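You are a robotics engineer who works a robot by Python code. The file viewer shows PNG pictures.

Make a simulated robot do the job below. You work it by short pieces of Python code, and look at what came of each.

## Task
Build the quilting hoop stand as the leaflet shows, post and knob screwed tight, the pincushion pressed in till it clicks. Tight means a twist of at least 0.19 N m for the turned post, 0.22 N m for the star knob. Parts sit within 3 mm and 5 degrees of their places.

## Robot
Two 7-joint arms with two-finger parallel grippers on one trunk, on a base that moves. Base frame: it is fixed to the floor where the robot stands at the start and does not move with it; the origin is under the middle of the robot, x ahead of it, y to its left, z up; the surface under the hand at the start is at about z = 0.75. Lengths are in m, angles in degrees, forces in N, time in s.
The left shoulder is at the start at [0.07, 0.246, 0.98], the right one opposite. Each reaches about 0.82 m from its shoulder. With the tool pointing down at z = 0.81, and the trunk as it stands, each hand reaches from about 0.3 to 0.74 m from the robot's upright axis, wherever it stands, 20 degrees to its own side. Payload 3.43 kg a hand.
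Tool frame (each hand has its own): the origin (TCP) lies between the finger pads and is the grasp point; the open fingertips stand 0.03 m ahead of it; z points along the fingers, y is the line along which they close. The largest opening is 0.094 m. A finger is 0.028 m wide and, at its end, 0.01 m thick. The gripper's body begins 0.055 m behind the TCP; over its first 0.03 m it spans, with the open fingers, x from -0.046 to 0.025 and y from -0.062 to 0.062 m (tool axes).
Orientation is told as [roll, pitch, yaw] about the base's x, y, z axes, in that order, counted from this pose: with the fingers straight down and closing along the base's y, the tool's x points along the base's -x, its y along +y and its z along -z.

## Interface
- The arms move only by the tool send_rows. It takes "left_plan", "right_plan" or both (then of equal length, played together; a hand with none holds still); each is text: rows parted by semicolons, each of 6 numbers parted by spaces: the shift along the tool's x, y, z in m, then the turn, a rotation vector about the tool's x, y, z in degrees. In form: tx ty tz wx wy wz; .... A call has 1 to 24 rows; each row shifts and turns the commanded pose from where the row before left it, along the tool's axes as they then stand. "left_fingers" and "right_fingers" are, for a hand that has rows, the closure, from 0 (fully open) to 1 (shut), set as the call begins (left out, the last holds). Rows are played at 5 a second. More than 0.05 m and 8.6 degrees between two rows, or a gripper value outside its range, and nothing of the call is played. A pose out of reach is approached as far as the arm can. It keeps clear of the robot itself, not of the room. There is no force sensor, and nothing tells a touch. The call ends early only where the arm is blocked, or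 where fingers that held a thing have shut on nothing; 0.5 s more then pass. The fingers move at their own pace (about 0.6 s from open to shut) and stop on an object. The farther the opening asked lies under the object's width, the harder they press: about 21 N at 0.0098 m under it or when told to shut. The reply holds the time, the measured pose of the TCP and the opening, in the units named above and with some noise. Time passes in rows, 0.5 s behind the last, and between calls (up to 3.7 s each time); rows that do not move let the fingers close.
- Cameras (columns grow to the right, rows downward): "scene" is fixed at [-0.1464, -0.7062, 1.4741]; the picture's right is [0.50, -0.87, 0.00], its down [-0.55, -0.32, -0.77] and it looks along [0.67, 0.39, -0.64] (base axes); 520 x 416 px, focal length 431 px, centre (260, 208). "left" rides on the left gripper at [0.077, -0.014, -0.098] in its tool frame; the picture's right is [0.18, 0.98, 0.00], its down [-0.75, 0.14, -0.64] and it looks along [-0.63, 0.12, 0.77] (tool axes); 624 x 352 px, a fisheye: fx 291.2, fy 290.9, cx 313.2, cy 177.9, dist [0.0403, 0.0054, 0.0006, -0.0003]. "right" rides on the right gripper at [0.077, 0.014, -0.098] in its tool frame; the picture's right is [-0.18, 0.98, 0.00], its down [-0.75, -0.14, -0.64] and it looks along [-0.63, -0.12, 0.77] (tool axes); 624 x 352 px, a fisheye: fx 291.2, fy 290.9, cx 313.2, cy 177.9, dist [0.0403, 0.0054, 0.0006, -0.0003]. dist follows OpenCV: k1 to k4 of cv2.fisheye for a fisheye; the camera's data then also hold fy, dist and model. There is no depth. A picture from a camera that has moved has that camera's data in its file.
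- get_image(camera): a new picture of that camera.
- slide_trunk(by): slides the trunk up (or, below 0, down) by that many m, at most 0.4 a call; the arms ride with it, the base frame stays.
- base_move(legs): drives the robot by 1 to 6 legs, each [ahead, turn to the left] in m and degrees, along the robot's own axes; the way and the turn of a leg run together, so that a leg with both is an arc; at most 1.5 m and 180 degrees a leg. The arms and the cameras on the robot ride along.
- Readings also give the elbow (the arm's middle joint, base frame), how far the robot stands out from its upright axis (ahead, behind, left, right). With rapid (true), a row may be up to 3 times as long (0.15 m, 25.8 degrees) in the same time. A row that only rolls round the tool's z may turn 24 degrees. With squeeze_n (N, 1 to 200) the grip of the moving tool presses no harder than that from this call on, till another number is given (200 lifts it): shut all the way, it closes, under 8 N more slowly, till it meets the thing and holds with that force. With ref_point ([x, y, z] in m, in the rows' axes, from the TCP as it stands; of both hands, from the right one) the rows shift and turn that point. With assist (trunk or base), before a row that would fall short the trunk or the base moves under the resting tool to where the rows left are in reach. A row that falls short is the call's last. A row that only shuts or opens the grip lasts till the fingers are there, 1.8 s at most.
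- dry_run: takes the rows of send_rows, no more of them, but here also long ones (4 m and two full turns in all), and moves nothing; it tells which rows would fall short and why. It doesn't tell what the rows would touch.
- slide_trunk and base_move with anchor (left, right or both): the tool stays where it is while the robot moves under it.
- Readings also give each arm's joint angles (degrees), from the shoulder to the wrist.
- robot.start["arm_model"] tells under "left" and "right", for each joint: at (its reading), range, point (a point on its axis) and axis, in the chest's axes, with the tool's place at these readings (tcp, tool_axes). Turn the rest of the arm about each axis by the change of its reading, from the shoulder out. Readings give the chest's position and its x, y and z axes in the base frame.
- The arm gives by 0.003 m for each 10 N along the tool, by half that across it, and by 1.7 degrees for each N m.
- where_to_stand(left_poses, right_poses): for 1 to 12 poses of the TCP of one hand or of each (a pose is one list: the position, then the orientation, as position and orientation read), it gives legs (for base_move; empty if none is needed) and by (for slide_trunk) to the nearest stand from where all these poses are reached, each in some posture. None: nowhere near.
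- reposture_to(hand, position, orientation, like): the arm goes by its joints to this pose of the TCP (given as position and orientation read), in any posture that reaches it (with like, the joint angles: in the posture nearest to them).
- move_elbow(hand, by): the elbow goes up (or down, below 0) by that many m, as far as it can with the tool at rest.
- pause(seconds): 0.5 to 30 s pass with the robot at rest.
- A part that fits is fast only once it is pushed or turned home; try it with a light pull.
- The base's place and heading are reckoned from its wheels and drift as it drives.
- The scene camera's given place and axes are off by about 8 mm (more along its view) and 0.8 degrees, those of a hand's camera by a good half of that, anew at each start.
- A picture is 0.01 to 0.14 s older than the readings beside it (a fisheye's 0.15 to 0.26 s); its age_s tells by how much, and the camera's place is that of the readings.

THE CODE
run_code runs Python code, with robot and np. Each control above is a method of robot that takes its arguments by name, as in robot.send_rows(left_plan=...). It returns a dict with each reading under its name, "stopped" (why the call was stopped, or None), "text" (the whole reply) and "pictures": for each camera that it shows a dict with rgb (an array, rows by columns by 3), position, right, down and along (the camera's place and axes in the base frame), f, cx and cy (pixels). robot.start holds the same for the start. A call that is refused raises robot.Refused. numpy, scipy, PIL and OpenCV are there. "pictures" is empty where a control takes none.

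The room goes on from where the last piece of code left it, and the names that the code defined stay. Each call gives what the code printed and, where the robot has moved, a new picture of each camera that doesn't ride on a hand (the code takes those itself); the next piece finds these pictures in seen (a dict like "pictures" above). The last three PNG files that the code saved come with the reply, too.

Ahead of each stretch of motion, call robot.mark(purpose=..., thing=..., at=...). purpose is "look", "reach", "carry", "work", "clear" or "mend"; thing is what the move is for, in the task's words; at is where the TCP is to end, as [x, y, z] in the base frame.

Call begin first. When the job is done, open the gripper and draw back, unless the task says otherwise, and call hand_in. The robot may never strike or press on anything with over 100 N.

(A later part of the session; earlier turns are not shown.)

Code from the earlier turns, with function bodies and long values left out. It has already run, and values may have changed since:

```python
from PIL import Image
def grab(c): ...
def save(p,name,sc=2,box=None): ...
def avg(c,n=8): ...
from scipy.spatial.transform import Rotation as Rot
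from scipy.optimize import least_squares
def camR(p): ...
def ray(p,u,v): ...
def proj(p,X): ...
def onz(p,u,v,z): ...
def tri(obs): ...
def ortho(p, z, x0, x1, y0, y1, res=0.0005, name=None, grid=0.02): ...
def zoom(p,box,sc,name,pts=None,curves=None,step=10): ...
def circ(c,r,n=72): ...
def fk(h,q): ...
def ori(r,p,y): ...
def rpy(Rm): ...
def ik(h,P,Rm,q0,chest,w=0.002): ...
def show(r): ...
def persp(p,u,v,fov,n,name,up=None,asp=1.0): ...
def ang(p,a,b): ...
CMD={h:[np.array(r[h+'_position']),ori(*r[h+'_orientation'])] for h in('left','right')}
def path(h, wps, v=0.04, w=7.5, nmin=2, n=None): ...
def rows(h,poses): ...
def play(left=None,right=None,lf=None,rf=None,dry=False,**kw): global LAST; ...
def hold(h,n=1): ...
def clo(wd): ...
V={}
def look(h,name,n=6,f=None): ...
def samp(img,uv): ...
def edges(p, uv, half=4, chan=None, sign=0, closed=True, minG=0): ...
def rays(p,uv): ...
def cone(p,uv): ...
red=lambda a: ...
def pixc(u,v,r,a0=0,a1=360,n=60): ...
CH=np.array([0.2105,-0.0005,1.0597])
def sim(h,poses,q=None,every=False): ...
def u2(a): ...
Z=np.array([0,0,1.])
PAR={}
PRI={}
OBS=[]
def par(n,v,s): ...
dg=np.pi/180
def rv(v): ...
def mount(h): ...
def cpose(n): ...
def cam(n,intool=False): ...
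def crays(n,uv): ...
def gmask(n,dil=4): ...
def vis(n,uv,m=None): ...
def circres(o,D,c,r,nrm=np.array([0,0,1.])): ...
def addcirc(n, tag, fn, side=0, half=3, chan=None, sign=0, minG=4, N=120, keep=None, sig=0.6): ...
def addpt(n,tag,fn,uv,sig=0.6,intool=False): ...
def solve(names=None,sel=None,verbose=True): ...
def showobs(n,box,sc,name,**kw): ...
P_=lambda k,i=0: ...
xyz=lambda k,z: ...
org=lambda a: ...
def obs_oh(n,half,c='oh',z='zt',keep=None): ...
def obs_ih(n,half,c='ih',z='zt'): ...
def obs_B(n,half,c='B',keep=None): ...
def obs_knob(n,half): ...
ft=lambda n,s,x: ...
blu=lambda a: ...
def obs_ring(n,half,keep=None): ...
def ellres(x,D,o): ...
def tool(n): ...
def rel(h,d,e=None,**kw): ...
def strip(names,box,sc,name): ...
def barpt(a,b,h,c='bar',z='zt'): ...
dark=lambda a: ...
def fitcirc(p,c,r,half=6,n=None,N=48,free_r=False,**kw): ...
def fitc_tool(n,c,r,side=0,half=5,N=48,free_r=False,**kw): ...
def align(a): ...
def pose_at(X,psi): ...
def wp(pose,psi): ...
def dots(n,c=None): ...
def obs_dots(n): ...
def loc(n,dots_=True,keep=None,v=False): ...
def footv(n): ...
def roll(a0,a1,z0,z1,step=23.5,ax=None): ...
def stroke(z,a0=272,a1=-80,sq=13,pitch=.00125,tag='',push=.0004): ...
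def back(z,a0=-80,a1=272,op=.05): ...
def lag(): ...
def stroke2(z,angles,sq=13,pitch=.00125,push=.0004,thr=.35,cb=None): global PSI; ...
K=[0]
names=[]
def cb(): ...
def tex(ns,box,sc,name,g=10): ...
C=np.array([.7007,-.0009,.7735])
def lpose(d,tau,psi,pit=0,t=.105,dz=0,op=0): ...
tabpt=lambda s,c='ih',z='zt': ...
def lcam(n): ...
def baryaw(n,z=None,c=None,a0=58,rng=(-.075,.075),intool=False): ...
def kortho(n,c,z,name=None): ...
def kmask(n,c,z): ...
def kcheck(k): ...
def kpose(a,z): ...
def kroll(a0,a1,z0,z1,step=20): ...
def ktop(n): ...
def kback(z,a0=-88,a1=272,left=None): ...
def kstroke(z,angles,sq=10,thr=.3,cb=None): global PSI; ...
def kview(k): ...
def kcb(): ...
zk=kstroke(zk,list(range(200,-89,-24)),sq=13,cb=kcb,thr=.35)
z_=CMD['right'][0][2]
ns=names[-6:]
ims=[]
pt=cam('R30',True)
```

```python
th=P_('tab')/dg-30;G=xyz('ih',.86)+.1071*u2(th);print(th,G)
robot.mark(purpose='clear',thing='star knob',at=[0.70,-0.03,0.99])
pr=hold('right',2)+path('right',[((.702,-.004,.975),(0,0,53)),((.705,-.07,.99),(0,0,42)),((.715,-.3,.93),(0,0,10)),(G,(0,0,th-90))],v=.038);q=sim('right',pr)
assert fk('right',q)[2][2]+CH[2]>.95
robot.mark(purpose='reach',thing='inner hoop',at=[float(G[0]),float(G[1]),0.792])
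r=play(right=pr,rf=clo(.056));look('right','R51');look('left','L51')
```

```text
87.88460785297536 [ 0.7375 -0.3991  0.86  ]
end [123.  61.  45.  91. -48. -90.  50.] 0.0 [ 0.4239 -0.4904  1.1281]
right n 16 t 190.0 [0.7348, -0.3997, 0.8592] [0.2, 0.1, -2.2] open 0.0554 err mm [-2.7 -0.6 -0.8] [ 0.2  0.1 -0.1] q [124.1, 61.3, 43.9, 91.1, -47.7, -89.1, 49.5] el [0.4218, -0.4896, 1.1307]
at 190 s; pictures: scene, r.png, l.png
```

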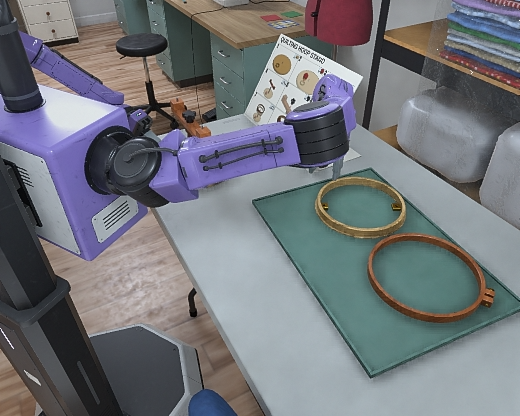

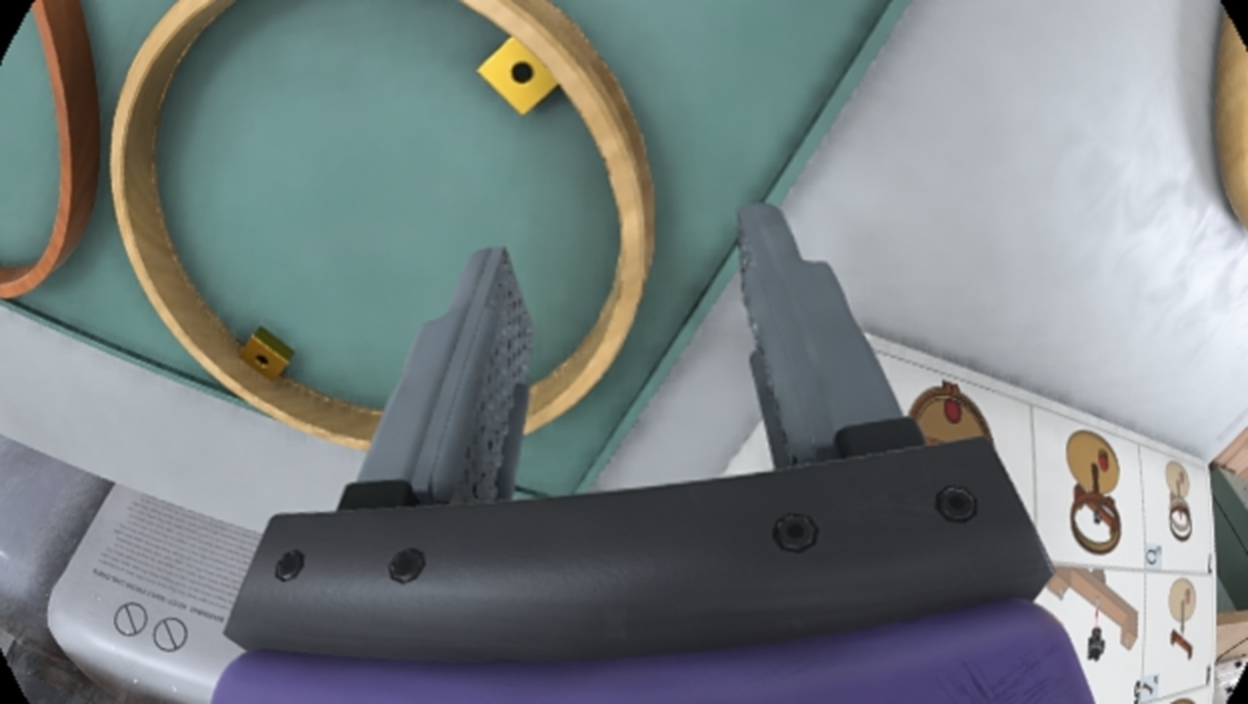

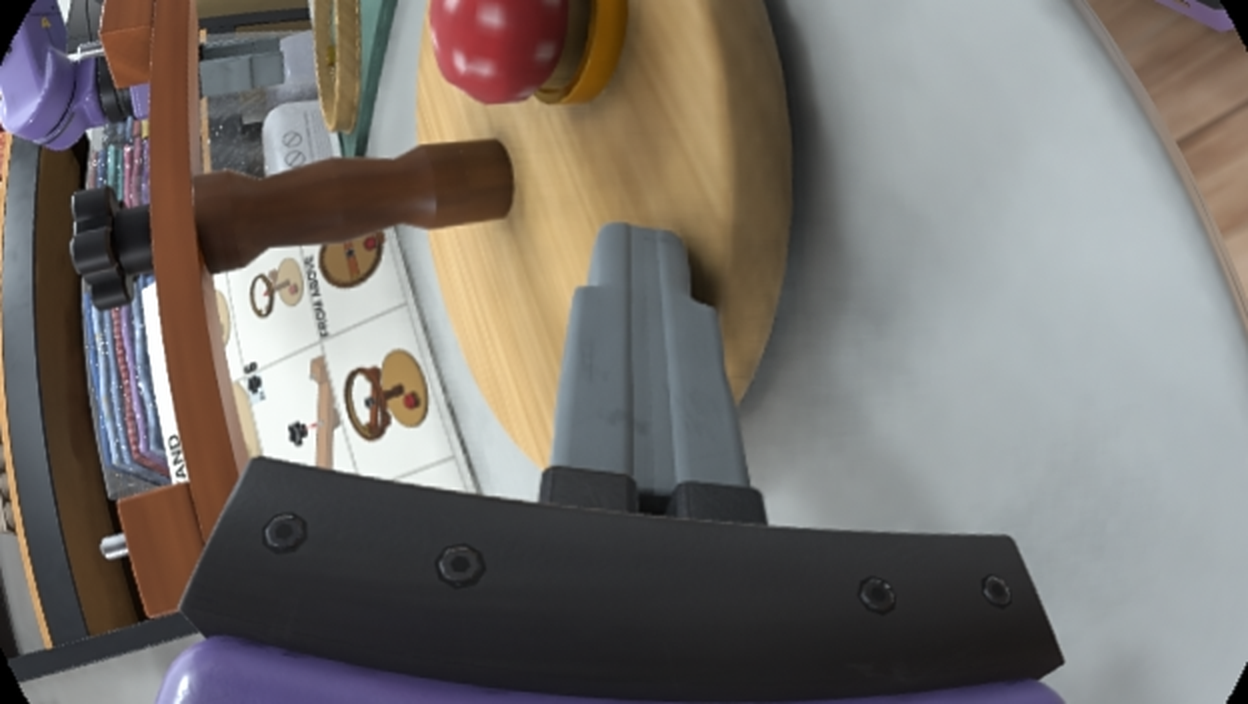

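```python
def blob(n,uv,rad=5,dark=True):
    g=V[n]['rgb'][...,0];yy,xx=np.mgrid[:352,:624];uv=np.array(uv,float)
    for _ in range(3):
        m=np.hypot(xx-uv[0],yy-uv[1])<rad;lo,hi=g[m].min(),np.percentile(g[m],80);w=np.clip((hi-g)/(hi-lo)*2-.5,0,1)*m;uv=np.array([(w*xx).sum(),(w*yy).sum()])/w.sum()
    return uv,np.sqrt(w.sum()/np.pi)
a,b=blob('R51',(260.5,36),9),blob('R51',(130.5,179.5),5);print(a,b)
addpt('R51','tab+',tabpt(1),a[0],.4);addpt('R51','tab-',tabpt(-1),b[0])
for hf in(5,2.5):
    obs_ih('R51',hf);obs_oh('R51',hf);solve(names=['vR51','vR30','ih','ihd','tab'],sel=lambda o:o['n'] in('R30','R2','R9','R51'),verbose=2 if hf<3 else False)
P,Q=tool('R51');off=P-CMD['right'][0];print(off,rpy(Q))
th=P_('tab')/dg-30;G=xyz('ih',.7925)+(P_('ihd',0)+P_('ihd',1))/2*u2(th)-off*[.7,.7,0];print(th,G)
r=play(right=path('right',[(G,(0,0,th-90))],v=.025),rf=clo(.04));look('right','R52')
```

```text
(array([260.7362,  35.813 ]), np.float64(5.335096974712961)) (array([130.7106, 179.319 ]), np.float64(2.2620640176318165))
vR51 [-0.6  1.   1.5 -2.1  2.3  4.7] +- [0.4 0.3 0.4 1.7 1.8 1.3]
vR30 [-1.3  1.3  0.3 -0.7 -1.1  2.5] +- [0.2 0.4 0.3 1.6 1.5 1.5]
ih [ 733.7 -506.3] +- [0.2 0.2]
ihd [103.1 111.3  21.5] +- [0.1 0.2 0.2]
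tab [2055.2   93.3    8.3] +- [3.  0.3 0.5]
R9.r_ot:9/0.8 R2.r_ot:14/0.6 R2.r_it:24/0.9 R2.bar-i1t:1/0.7 R2.bar-p0p:1/0.6 R2.bari-1t:1/0.7 R9.barp0p:1/0.6 R9.bare-10:1/0.9 R9.bare1t:1/0.6 R9.bari1t:1/0.8 R30.bar00m:1/1.0 R30.bare-1t:1/0.8 R30.tab+:1/0.9
[-0.0033  0.0004  0.0007] [ 0.0756  0.2281 -1.9311]
87.75713864542632 [ 0.7402 -0.3995  0.7925]
right n 5 t 191.5 [0.7403, -0.3977, 0.7932] [0.2, 0.0, -2.2] open 0.0395 err mm [0.1 1.8 0.7] [ 0.2 -0.   0. ] q [114.1, 59.2, 44.7, 88.4, -53.5, -78.8, 45.8] el [0.4424, -0.4853, 1.1086]
at 191 s; pictures: scene, r.png
```

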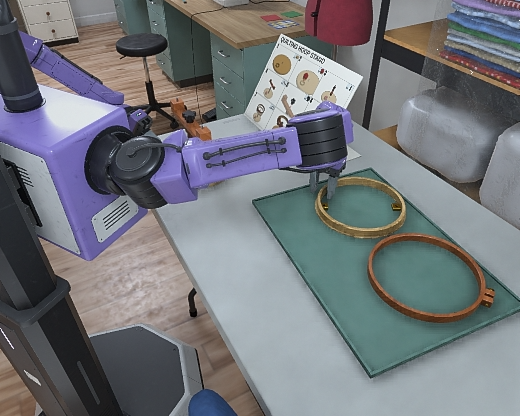

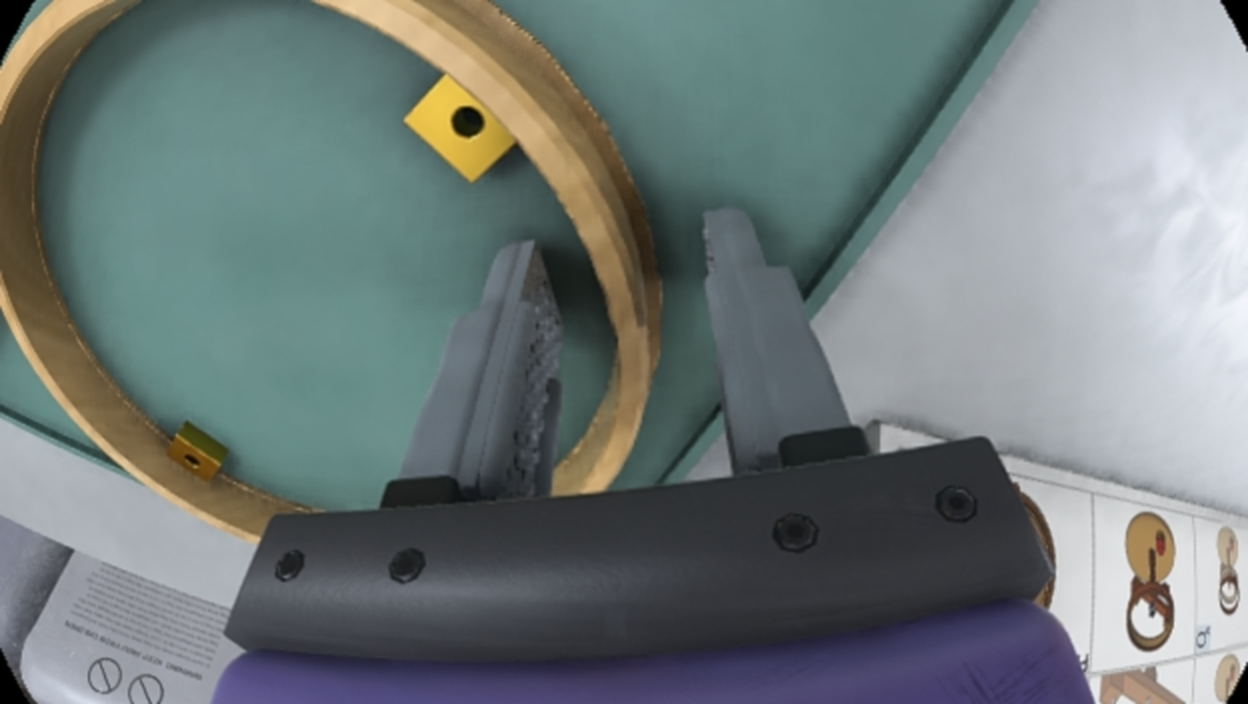

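```python
a,b=blob('R52',(233,60.5),13),blob('R52',(95.5,229.5),5);print(a,b)
addpt('R52','tab+',tabpt(1),a[0],.4);addpt('R52','tab-',tabpt(-1),b[0])
for hf in(5,2.5):
    obs_ih('R52',hf);solve(names=['vR51','vR52','ih','ihd','tab'],sel=lambda o:o['n'] in('R30','R2','R9','R51','R52'),verbose=['vR52','ih','ihd','tab'] if hf<3 else False)
P,Q=tool('R52');print('hoop centre in tool',Q.T@(xyz('ih',P_('zt'))-P))
r=play(right=rel('right',[-.0008,-.001,0],n=1)*5,rf=1.0);look('right','R53',f='a.png')
assert .005<r['right_opening']<.012
robot.mark(purpose='carry',thing='inner hoop',at=[0.606,-0.050,0.953])
r=play(right=rel('right',[-.004,.002,.06],v=.022));look('right','R54')
```

```text
(array([233.4768,  60.4403]), np.float64(7.841535198276498)) (array([ 95.462 , 229.3492]), np.float64(2.4063877144299046))
vR52 [-2.1 -0.7  0.6 -0.   0.9 -2.2] +- [0.3 0.2 0.3 1.5 1.9 2.4]
ih [ 733.7 -506.2] +- [0.1 0.1]
ihd [103.1 111.2  21.6] +- [0.1 0.2 0.2]
tab [2053.6   93.3    8.3] +- [2.3 0.2 0.4]
R9.r_ot:9/0.8 R2.r_ot:14/0.6 R2.r_it:24/0.9 R2.bar-i1t:1/0.7 R2.bar-p0p:1/0.6 R2.bari-1t:1/0.7 R9.barp0p:1/0.6 R9.bare-10:1/0.9 R9.bare1t:1/0.6 R9.bari1t:1/0.8 R30.bar00m:1/1.0 R30.bare-1t:1/0.8 R30.tab+:1/1.0
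hoop centre in tool [ 0.     -0.108   0.0365]
right n 5 t 192.5 [0.7383, -0.3992, 0.7931] [0.2, 0.0, -2.2] open 0.0078 err mm [-1.1  1.3  0.6] [ 0.2 -0.   0. ] q [114.3, 59.5, 44.6, 88.5, -53.7, -78.8, 45.7] el [0.442, -0.4872, 1.1069]
right n 5 t 194.0 [0.7326, -0.397, 0.8537] [0.3, 0.1, -2.2] open 0.0078 err mm [-2.8  1.5  1.2] [0.3 0.1 0. ] q [122.5, 61.8, 45.0, 91.4, -48.8, -88.5, 49.7] el [0.4195, -0.4905, 1.1256]
at 194 s; pictures: scene, a.png, r.png
```

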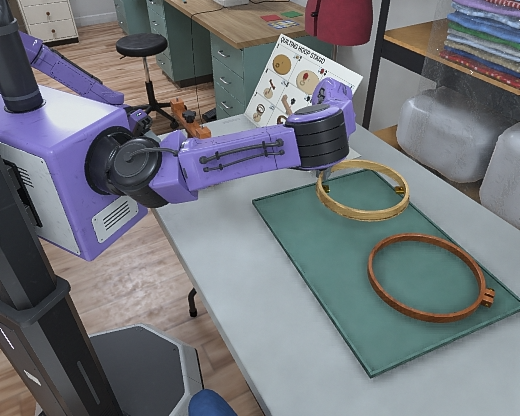

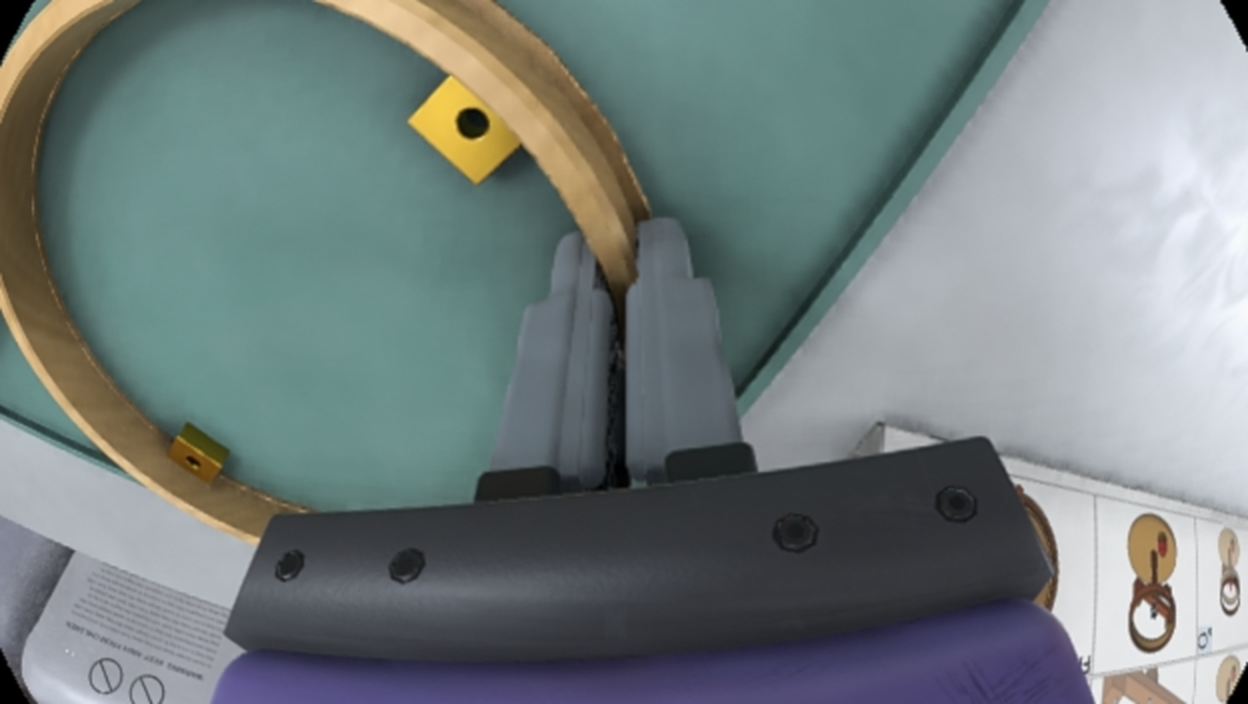

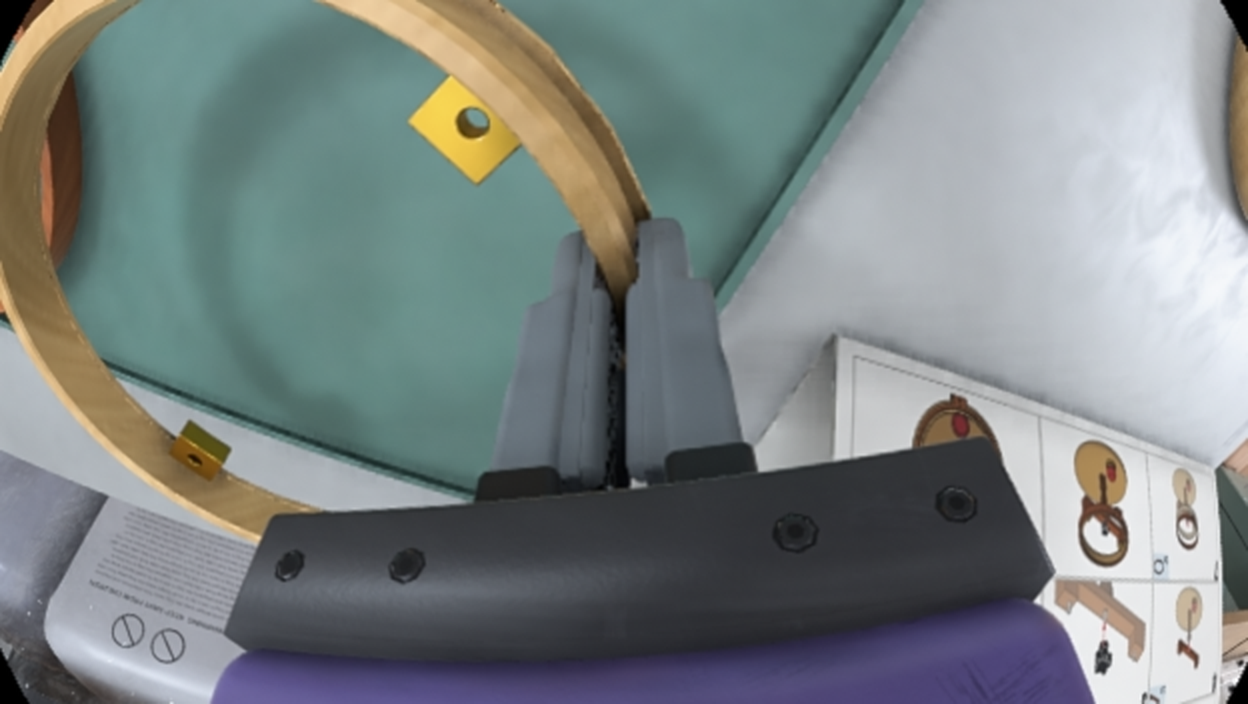

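```python
def fit6(p,c,Rm,circles,pts,n=None,halves=(3,2),prior=(.003,.03),keep=None,chan=None,draw=None):
    c0,R0_=c.copy(),Rm.copy();x=np.zeros(6);o=p['position']
    for hf in halves:
        E=[]
        for z,r_,side,sg in circles:
            Xl=circ([0,0,z],r_,150);X=Xl@Rm.T+c;uv=proj(p,X);ok=vis(n,uv) if n else np.ones(len(X),bool)
            ol=Rm.T@(o-c);f=(Xl[:,:2]*(ol-Xl)[:,:2]).sum(1)/r_/np.linalg.norm(ol-Xl,axis=1)
            if side: ok&=f*side>.05
            if keep: ok&=keep(uv,Xl)
            e,k,g=edges(p,uv,hf,chan,sg if chan else 0,minG=6);ok&=k
            if ok.sum()>2: E.append((z,r_,rays(p,e[ok])))
        def f(x):
            cc=c0+x[:3]*prior[0];RR=rv(x[3:]*prior[1])@R0_
            out=[circres(o,D,cc+RR[:,2]*z,r_,RR[:,2])*.6 for z,r_,D in E]+[(proj(p,cc+RR@np.array(X))-uv)*w for X,uv,w in pts]
            return np.r_[np.concatenate(out),x*.3]
        s=least_squares(f,x,loss='cauchy',f_scale=.5);x=s.x;c=c0+x[:3]*prior[0];Rm=rv(x[3:]*prior[1])@R0_
    print('fit6',[len(D) for *_,D in E],round(np.median(abs(s.fun))/.6,2),[np.round(proj(p,c+Rm@np.array(X))-uv,1) for X,uv,w in pts])
    return c,Rm
ri,ro,hh=PAR['ihd'];IHC=[(hh,ro,-1,1),(hh,ri,1,-1),(0,ri,-1,-1)];TR=.0934
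P,Q=tool('R52');cH=Q.T@(xyz('ih',P_('zt'))-P);RH=Q.T@Rot.from_euler('z',P_('tab')).as_matrix()
def tabc(n,uv0):
    # hole of the near tab by its outline
    p=V[n];uv=np.array(uv0,float)
    for _ in range(3):
        e,ok,g=edges(p,pixc(*uv,8,n=32),2.5,lambda a:a[...,0]-a[...,2],-1);s=least_squares(lambda x:np.hypot(*(e[ok]-x[:2]).T)-x[2],[*uv,8],loss='cauchy',f_scale=.4);uv=s.x[:2]
    return uv
IH={}
for n,a,b in[('R52',(233.5,60.4),(95.5,229.3)),('R53',(236,61),(96.5,230.5)),('R54',(236,61),(97,229.5))]:
    a=tabc(n,a);b=blob(n,b,5)[0];print(a,b)
    c_,R_=fit6(cam(n,True),cH,RH,IHC,[((TR,0,.0083),a,2),((-TR,0,.0083),b,1.5)],n,halves=(4,2));IH[n]=(c_,R_);print(n,c_,Rot.from_matrix(R_@RH.T).as_rotvec(degrees=True))
strip(['Rk11','Rk12'],(60,0,600,270),2,'/tmp/a.bmp');zoom(cam('Rk11'),(90,0,590,270),3,'a.png',step=20,pts=[np.r_[C[:2],.9302]+s*.0936*u2(57.5) for s in(1,-1)])
```

```text
[232.2265  61.8267] [ 95.462  229.3492]
fit6 [42, 24, 74] 0.48 [array([ 2.9, -0.1]), array([-0.3, -0.1])]
R52 [ 0.0001 -0.1078  0.0362] [0.2043 0.5345 0.4625]
[226.5493  69.8246] [ 95.9543 229.9967]
fit6 [33, 16, 64] 0.45 [array([  5.5, -12.8]), array([ 0. , -2.4])]
R53 [ 0.0005 -0.11    0.0403] [ 1.8338  1.5007 -0.1747]
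[236.  61.] [ 97.053  229.1774]
fit6 [34, 15, 62] 0.16 [array([ 0.1, -0.2]), array([ 0., -0.])]
R54 [-0.0002 -0.1068  0.0365] [-0.3889  0.0594  0.0816]
at 194 s; pictures: a.png
```

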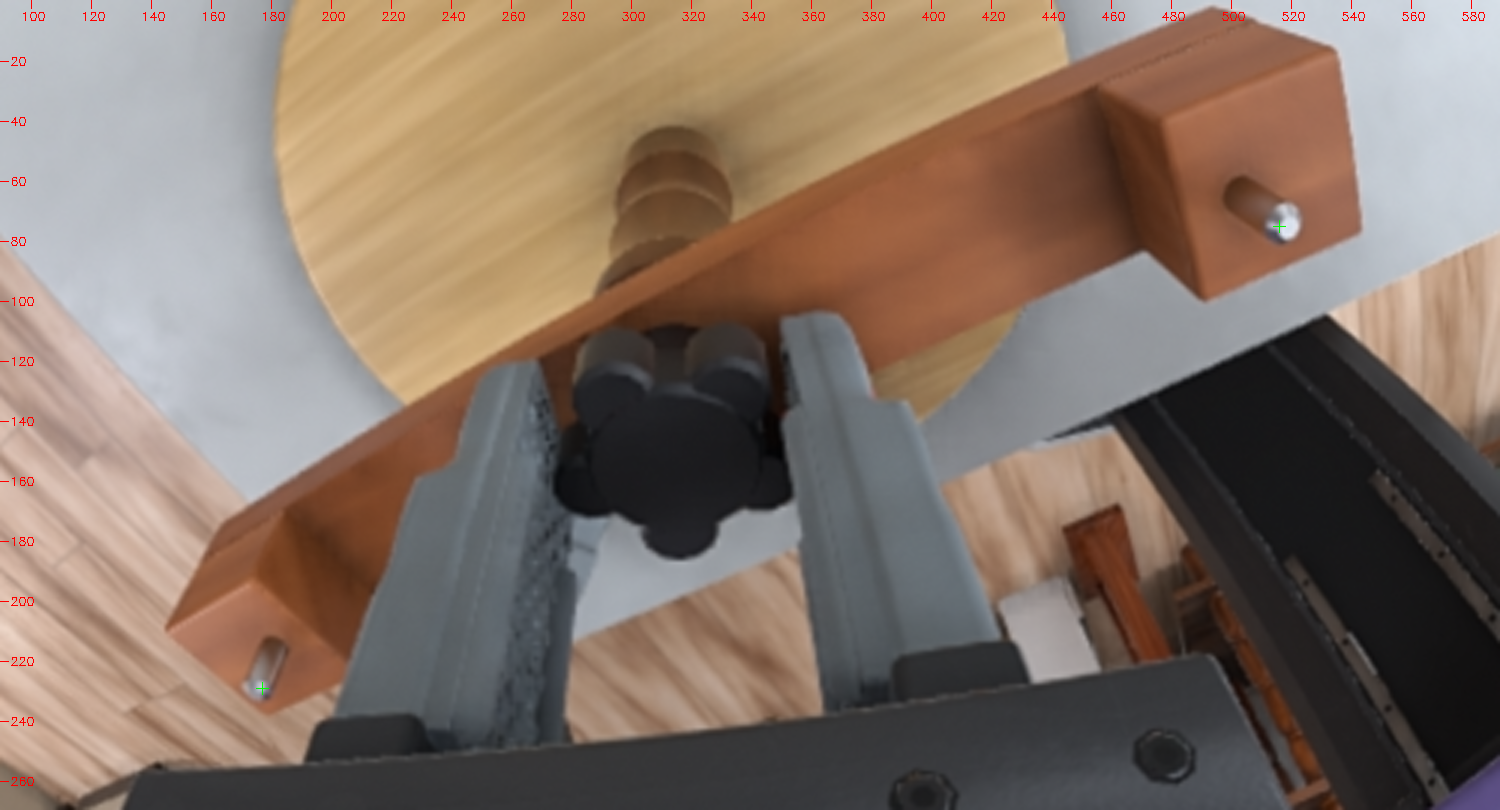

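```python
def tabc(n,uv0):
    p=V[n];uv=np.array(uv0,float)
    for _ in range(3):
        e,ok,g=edges(p,pixc(*uv,8,n=32),2.5,lambda a:a[...,0],1);s=least_squares(lambda x:np.hypot(*(e[ok]-x[:2]).T)-x[2],[*uv,8],loss='cauchy',f_scale=.4);uv=s.x[:2]
    return uv
def inhand(n,a=(236,61),b=(97,229.3)):
    a=tabc(n,a);b=blob(n,b,5)[0];c_,R_=fit6(cam(n,True),cH,RH,IHC,[((TR,0,.0083),a,2),((-TR,0,.0083),b,1.5)],n,halves=(4,2));print(n,a,b,c_,Rot.from_matrix(R_@RH.T).as_rotvec(degrees=True));return c_,R_
inhand('R52');c1,R1_=inhand('R54')
par('bar2',[.7007,-.0009,57.5*dg],[.002,.002,.03]);par('zb2',.883,.003)
b2=lambda a,b,h:barpt(a,b,h,'bar2','zb2')
for n,L_ in {'Rk11':[('-p',0,'p',517.3,73.7),('-i',-1,'t',478,39.7),('-e',-1,'t',535.7,15.7),('-e',1,'t',543.7,76.7),('-i',1,'t',491.7,100),('-e',-1,'0',494,1.7),('p',0,'p',175.7,229.7),('i',-1,'t',173.7,192.3),('e',-1,'t',145,209),('e',-1,'0',163.3,173.3)],
 'Rk10':[('-p',0,'p',510.7,151),('-i',-1,'t',490,110.7),('-e',-1,'t',539.3,110.7),('-e',1,'t',523.3,158.7),('-i',1,'t',478.7,162.3),('-e',-1,'0',505.7,82.3),('p',0,'p',135.7,181.3),('i',-1,'t',148.7,141.3),('e',1,'t',128.7,190.3),('i',1,'t',170,187.7),('e',-1,'0',133.7,116)]}.items():
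    for a,b,h,u,v in L_: addpt(n,'bar%s%d%s'%(a,b,h),b2(a,b,h),(u,v))
solve(names=['vRk10','vRk11','bar2','zb2','bard'],sel=lambda o:o['n'] in('Rk10','Rk11') or o['tag'].startswith('bar'),verbose=2)
def hp(c,ang,ct=None,Rt=None,off=np.array([-.001,.0012,.0006])):
    ct=c1 if ct is None else ct;Rt=R1_ if Rt is None else Rt
    Q=Rot.from_euler('z',ang,degrees=True).as_matrix()@Rt.T;return (np.array(c)-Q@ct-off,Q)
A1=P_('bar2',2)/dg+180;print(A1)
W=[((.72,-.46,.89),130),((.70,-.33,.945),165),((.695,-.15,.965),210),((*PAR['bar2'][:2],.948),A1)]
pr=path('right',[wp(hp(c,a),a-120) for c,a in W],v=.03,w=6);print(len(pr));sim('right',pr)
print(np.array([P+Q@c1 for P,Q in pr])[::2],pr[-1][0])
```

```text
fit6 [41, 24, 73] 0.43 [array([ 0.5, -0.1]), array([-0. ,  0.1])]
R52 [233.2642  60.4552] [ 95.4627 229.3483] [ 0.0004 -0.1078  0.0361] [0.0569 0.3945 0.1174]
fit6 [34, 15, 62] 0.16 [array([ 0.1, -0.1]), array([ 0., -0.])]
R54 [235.9115  60.8698] [ 97.053  229.1774] [-0.0002 -0.1068  0.0365] [-0.3853  0.047   0.0603]
vRk10 [-0.6  0.2  0.7  3.2  1.4  0.5] +- [0.4 0.4 0.3 2.2 2.3 2.7]
vRk11 [-0.4  0.4  0.7  1.5  2.9 -0.5] +- [0.4 0.4 0.3 2.1 2.  2.7]
bar2 [ 700.9   -1.6 1002.4] +- [0.4 0.3 2.8]
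zb2 [883.8] +- [0.4]
bard [115.3  15.6  13.1  34.8  84.4  93.7  12.3] +- [0.2 0.1 0.5 0.2 0.2 0.2 0.3]
R2.bar-i1t:1/0.6 R2.bar-p0p:1/0.6 R2.bari-1t:1/1.0 R15.bari1t:1/0.6 R9.barp0p:1/0.6 R9.bare-10:1/0.9 R9.bare1t:1/0.9 R9.bari1t:1/0.9 R30.bar00m:1/1.0 R30.bari1t:1/0.6 R30.bare-1t:1/0.7 Rk11.bar-p0p:1/0.7 Rk11.bar-i-1t:1/0.7 Rk11.bar-e-10:1/0.7 Rk11.barp0p:1/0.7 Rk11.bare-1t:1/0.8 Rk11.bare-10:1/0.9 Rk10.bar-i-1t:1/0.6 Rk10.bar-i1t:1/1.0 Rk10.bari-1t:1/0.7 Rk10.bari1t:1/1.0 Rk10.bare-10:1/1.4
237.43310752857946
23
end [ 122.   31.   77.  113.  -32. -102.   -9.] 0.0 [ 0.5065 -0.3726  1.193 ]
[[ 0.7299 -0.5002  0.8273]
 [ 0.7239 -0.4755  0.8732]
 [ 0.7158 -0.4367  0.9068]
 [ 0.707  -0.3944  0.9269]
 [ 0.7014 -0.3503  0.9404]
 [ 0.7013 -0.3057  0.949 ]
 [ 0.7001 -0.2621  0.9562]
 [ 0.6978 -0.2171  0.9615]
 [ 0.6961 -0.1677  0.9642]
 [ 0.6966 -0.1111  0.9626]
 [ 0.6994 -0.0476  0.9548]
 [ 0.7019 -0.0028  0.9474]] [ 0.6072 -0.0524  0.9836]
at 194 s; pictures: none, as the robot has not moved
```

```python
r=play(right=pr);look('right','R55');look('left','L55');c1,R1_=inhand('R55')
```

```text
right n 23 t 199.5 [0.607, -0.0505, 0.9844] [0.0, 0.0, 117.2] open 0.0078 err mm [-0.2  1.9  0.8] [-0.1  0.2 -0.3] q [122.4, 30.8, 77.0, 112.3, -31.3, -101.5, -8.9] el [0.5044, -0.3704, 1.1947]
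fit6 [34, 14, 62] 0.22 [array([-1.6,  0. ]), array([ 0.1, -0.2])]
R55 [237.6134  59.4797] [ 97.1058 228.5551] [ 0.0003 -0.1065  0.0367] [-0.7073 -0.1404  0.0252]
at 200 s; pictures: scene, r.png, l.png
```

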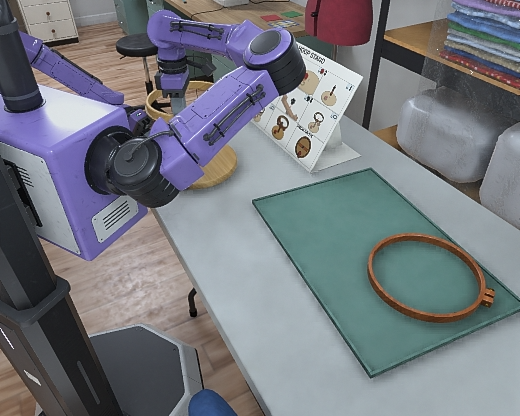

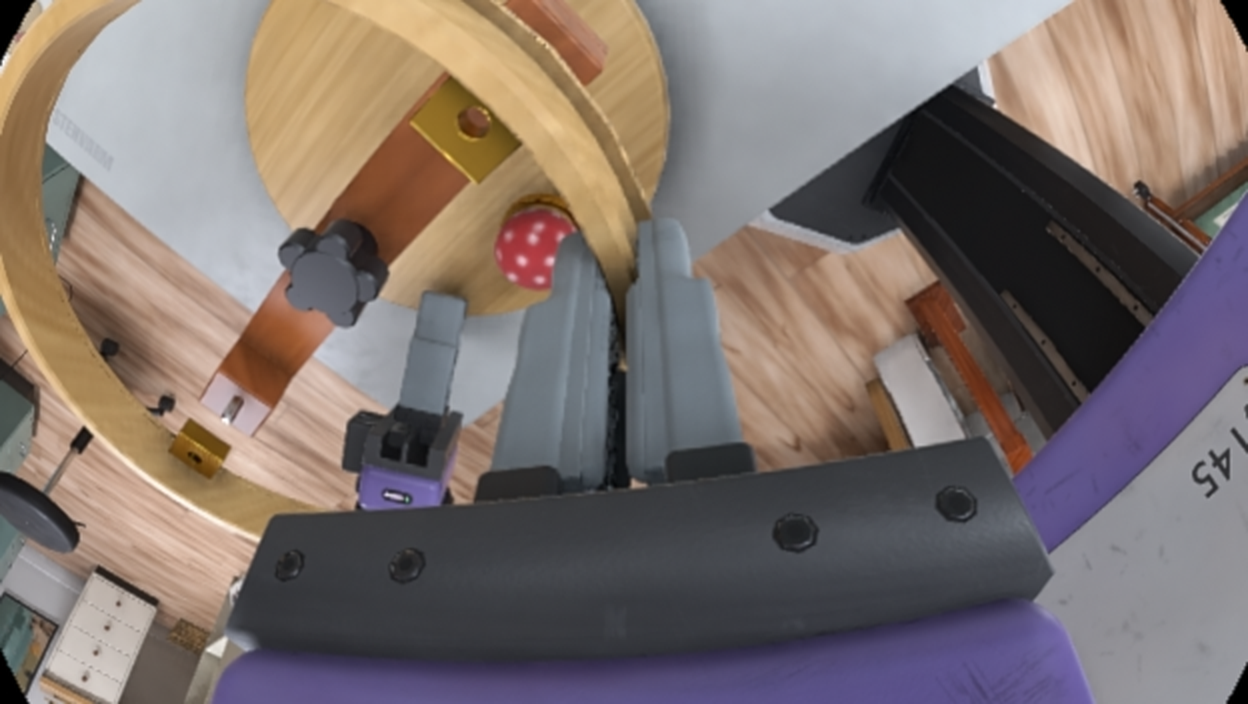

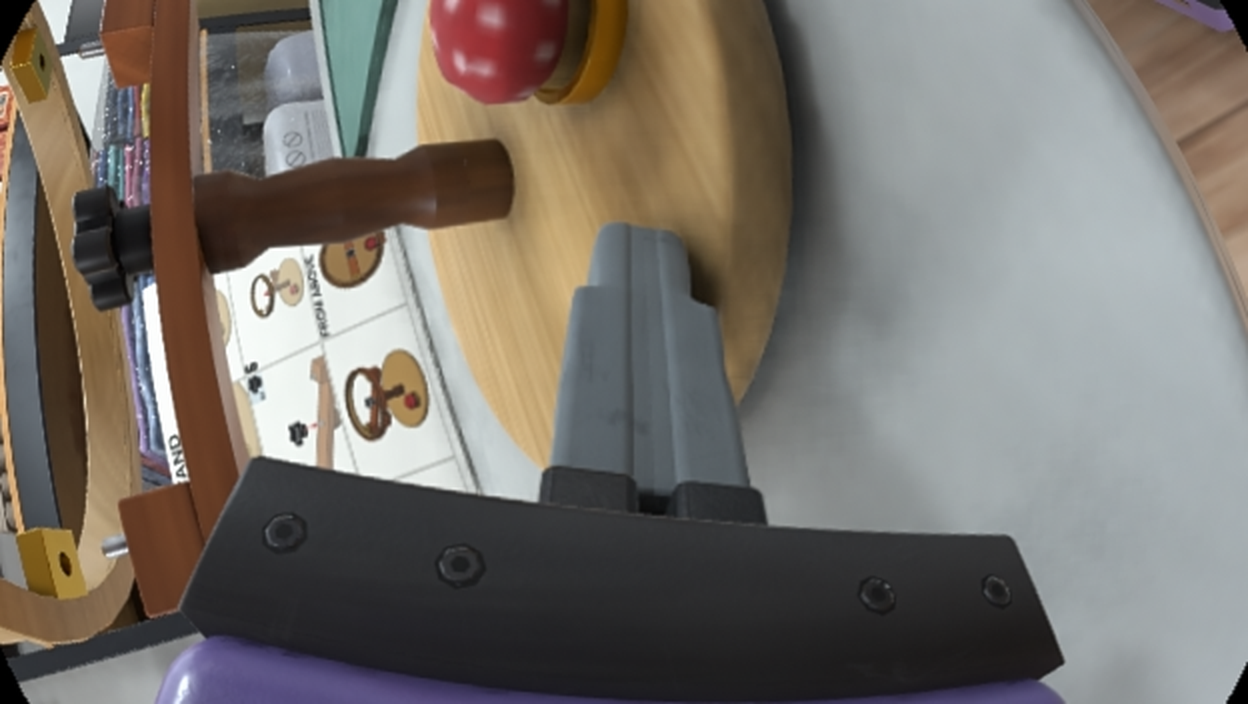

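```python
loc('R55',False,keep=lambda uv,X:((uv[:,0]<150)&(uv[:,1]>8)&(uv[:,1]<110))|((uv[:,0]>315)&(uv[:,1]<90)),v=True)
PAR['vL55']=PAR['vL33'].copy();PRI['vL55']=PRI['vL33'];loc('L55',False,v=True)
allp=[b2(a,b,h)() for a in('e','-e','i','-i') for b in(1,-1) for h in('t','0') if not(a[-1]=='i' and h=='0')]+[b2(a,0,'p')() for a in('p','-p')]+[np.r_[C[:2],.9228]]
def multi(items,name):
    ims=[]
    for p,box,sc,kw in items: zoom(p,box,sc,'/tmp/t.bmp',**kw);ims.append(np.array(Image.open('/tmp/t.bmp')))
    H_=max(i.shape[0] for i in ims);Image.fromarray(np.hstack([np.pad(i,((0,H_-i.shape[0]),(0,4),(0,0))) for i in ims])).save(name)
multi([(cam('R55'),(75,165,155,250),10,dict(pts=allp)),(cam('R55'),(195,0,315,100),7,dict(pts=allp))],'a.png')
multi([(cam('L55'),(0,0,80,60),10,dict(pts=allp)),(cam('L55'),(0,235,80,320),10,dict(pts=allp))],'b.png')
zoom(cam('R55'),(130,100,205,175),10,'c.png',curves=[circ(np.r_[C[:2],.9228],.0128,30)])
```

```text
[ 0.5  0.4 -0.1  0.7 -1.2  0.2] [('B_t', 30), ('B_b', 5)]
[-0.3  1.5 -1.3  2.  -0.5 -0.3] [('B_t', 33), ('B_b', 8)]
at 200 s; pictures: a.png, b.png, c.png
```

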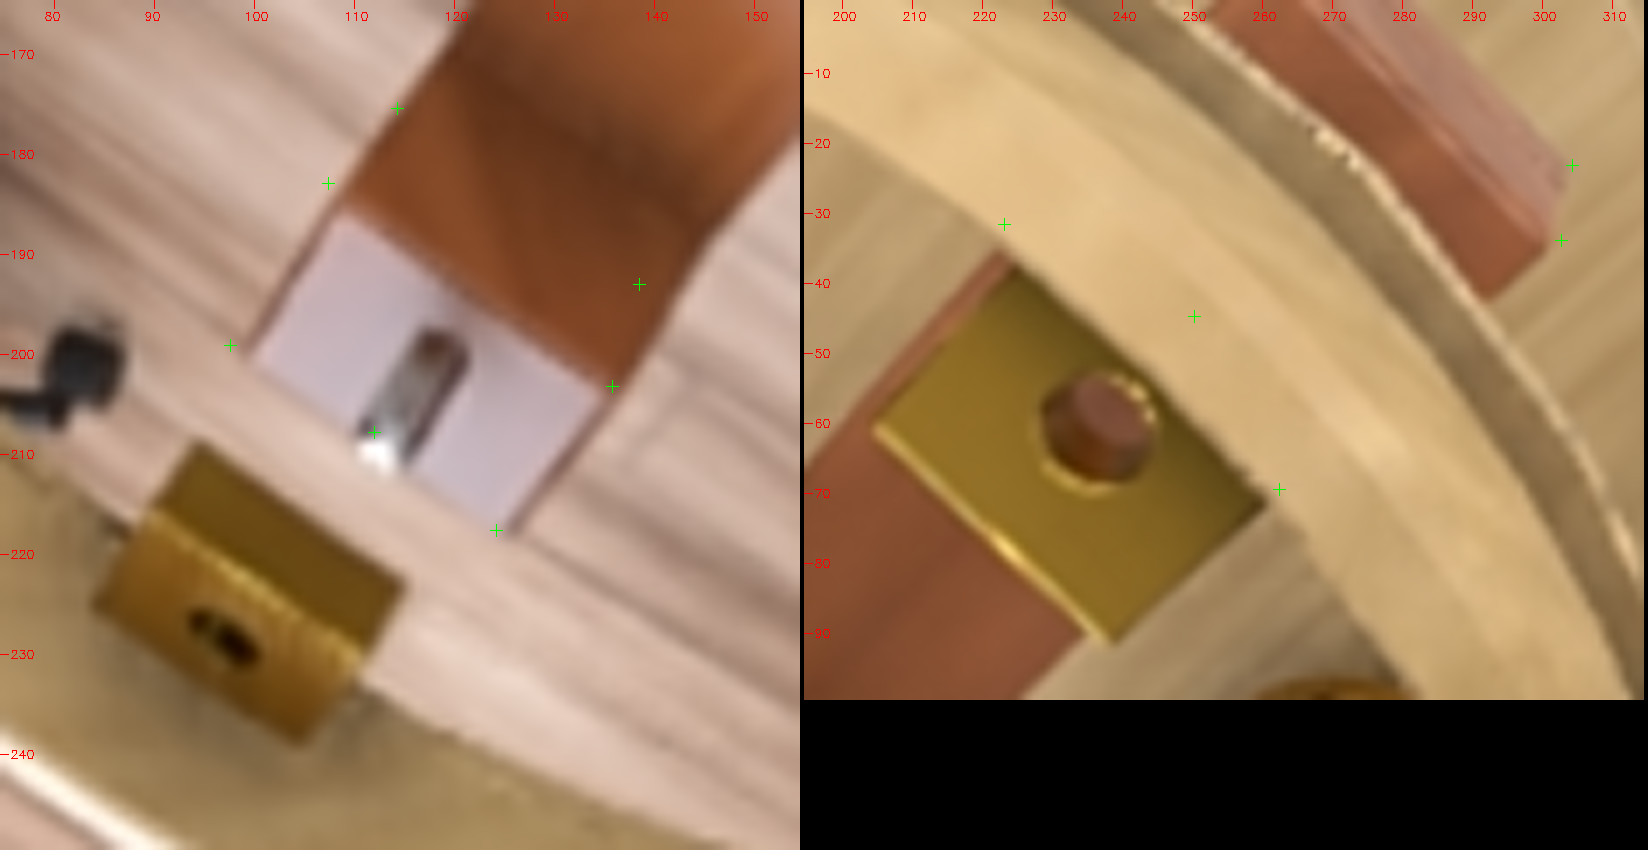

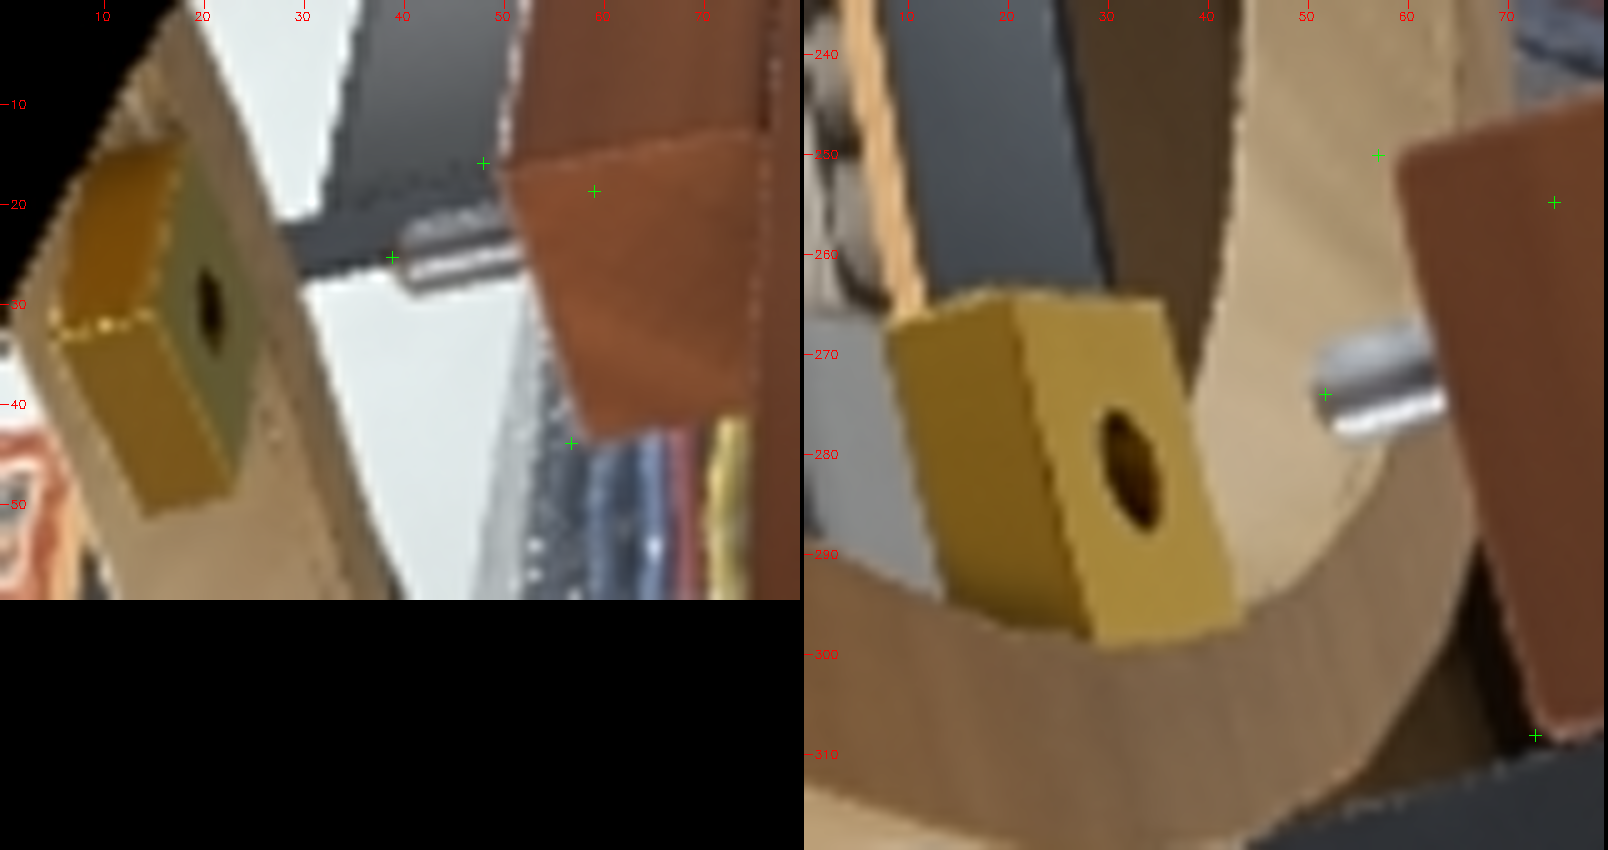

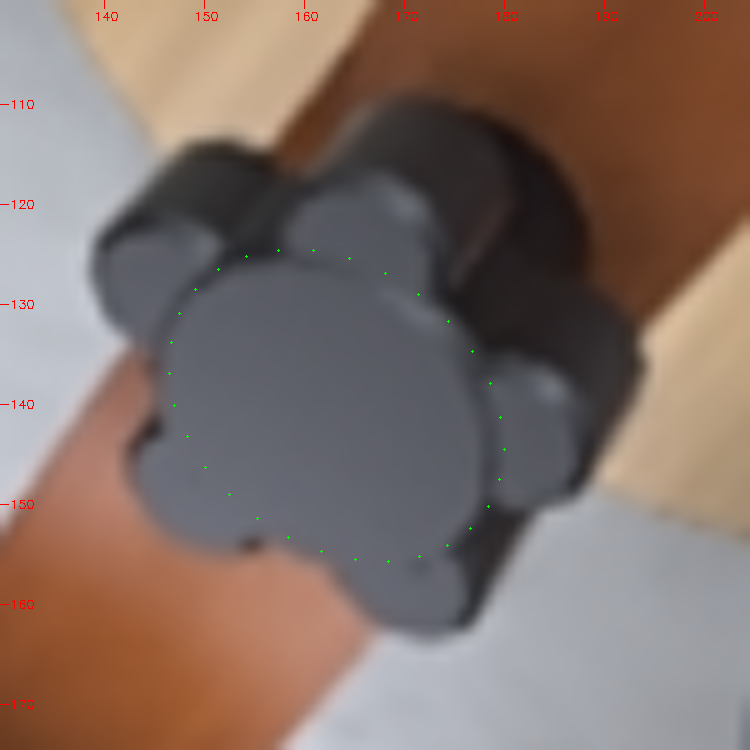

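```python
for a,b,h,u,v in[('p',0,'p',112.3,210),('i',-1,'t',107.7,185),('e',-1,'t',98.7,200.3),('e',1,'t',125.7,218.7),('i',1,'t',136,205),('-e',1,'t',301,35.5),('-e',1,'0',304,23)]: addpt('R55','bar%s%d%s'%(a,b,h),b2(a,b,h),(u,v))
addpt('R55','kn',lambda:np.r_[C[:2],.9228],(161.5,140.5))
for a,b,h,u,v in[('p',0,'p',51.8,273.8),('-p',0,'p',39.7,25.5)]: addpt('L55','bar%s%d%s'%(a,b,h),b2(a,b,h),(u,v),.2)
solve(names=['vR55','vL55'],sel=lambda o:o['n'] in('R55','L55'),verbose=2)
PL,PR=b2('p',0,'p')(),b2('-p',0,'p')()
def latoff(p,pin_uv,hole_uv,X):
    a,b=ray(p,*pin_uv)[:2],ray(p,*hole_uv)[:2];a/=np.linalg.norm(a);b/=np.linalg.norm(b);nrm=np.array([-a[1],a[0]])
    return nrm,(b@nrm)*np.linalg.norm((X-p['position'])[:2])
def tri3(cons):
    cc=(PL+PR)[:2]/2;A=np.array([np.r_[n_,n_@[-(X[1]-cc[1]),X[0]-cc[0]]] for (n_,d),X in cons]);b=np.array([d for (n_,d),X in cons]);x=np.linalg.lstsq(A,b,rcond=None)[0]
    print('lat mm',(b*1000).round(2),'hoop err mm',(x[:2]*1000).round(2),'deg',round(x[2]/dg,2));return x
x=tri3([(latoff(cam('L55'),(51.8,273.8),(32.3,281.7),PL),PL),(latoff(cam('L55'),(39.7,25.5),(20.5,30.7),PR),PR),(latoff(cam('R55'),(112.3,210),(97,228.5),PL),PL)])
c1,R1_=fit6(cam('R55',True),cH,RH,IHC,[((TR,0,.0083),(236.2,60.8),2),((-TR,0,.0083),(97,228.5),1.5)],'R55',halves=(4,2))
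P,Q=tool('R55');print('by right cam: R',P+Q@(c1+R1_@[TR,0,0])-PR,'L',P+Q@(c1+R1_@[-TR,0,0])-PL,Rot.from_matrix(Q@R1_).as_euler('zyx',degrees=True))
print([proj(cam('L55'),P+Q@(c1+R1_@[s*TR,0,0])) for s in(1,-1)])
```

```text
vR55 [ 0.3 -0.1 -0.8  2.4 -2.2 -4.9] +- [0.3 0.4 0.4 2.1 1.4 1.8]
vL55 [-0.4  1.6 -1.1  1.4  1.  -2.8] +- [0.4 0.2 0.3 1.3 1.2 2.1]
R55.barp0p:1/0.8 R55.bari-1t:1/0.6 R55.bare1t:1/0.7 R55.bari1t:1/0.6 R55.bar-e1t:1/1.1 R55.bar-e10:1/0.7 R55.kn:1/2.0
lat mm [ 1.31  0.86 -3.05] hoop err mm [ 1.92 -0.09] deg -0.83
fit6 [34, 15, 62] 0.21 [array([ 0.1, -0.5]), array([-0. , -0.3])]
by right cam: R [0.0007 0.0001 0.017 ] L [ 0.0023 -0.0017  0.0161] [-123.2662    0.4929    0.0099]
[array([20.0562, 30.5996]), array([ 30.1302, 280.0777])]
at 200 s; pictures: none, as the robot has not moved
```

```python
def nudge(d,w,n=3,ct=None,fr=None):
    ct=c1 if ct is None else ct;P,Q=CMD['right'];cc=P+Q@ct;out=[];fr=fr or [1.]*n
    zs={1:[1],2:[.5,1],3:[.3,.75,1],4:[.15,.45,.8,1],5:[.1,.35,.6,.85,1]}[n]
    for f_,s in zip(fr,zs):
        Qn=rv(np.array(w)*dg*f_)@Q;out.append((cc+np.array(d)*[f_,f_,s]-Qn@ct,Qn))
    return out
tilt=np.cross((Q@R1_)[:,2],Z)/dg;print(tilt)
r=play(right=nudge([-.0017,.0003,-.0132],[tilt[0]*.8,tilt[1]*.8,.78],fr=[.5,1,1]));look('right','R56');look('left','L56',f='/tmp/l.bmp')
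def lcam(n):
    p=cam('L55');p['rgb']=V[n]['rgb'];return p
vl=[[X+z*Z for z in np.arange(-.01,.02,.001)] for X in(PL,PR)]
def hview(k): multi([(lcam('L'+k),(10,0,70,60),9,dict(curves=vl)),(lcam('L'+k),(20,245,80,310),9,dict(curves=vl)),(cam('R'+k),(80,190,140,250),9,{})],'a.png')
hview('56')
```

```text
[-0.0099 -0.4929  0.    ]
right n 3 t 200.6 [0.6075, -0.0521, 0.9701] [-0.5, 0.1, 118.2] open 0.0078 err mm [1.6 1.3 0.4] [ 0.1  0.1 -0.1] q [121.0, 31.3, 76.4, 113.9, -34.6, -99.2, -9.7] el [0.5083, -0.3715, 1.1886]
at 201 s; pictures: scene, r.png, a.png
```

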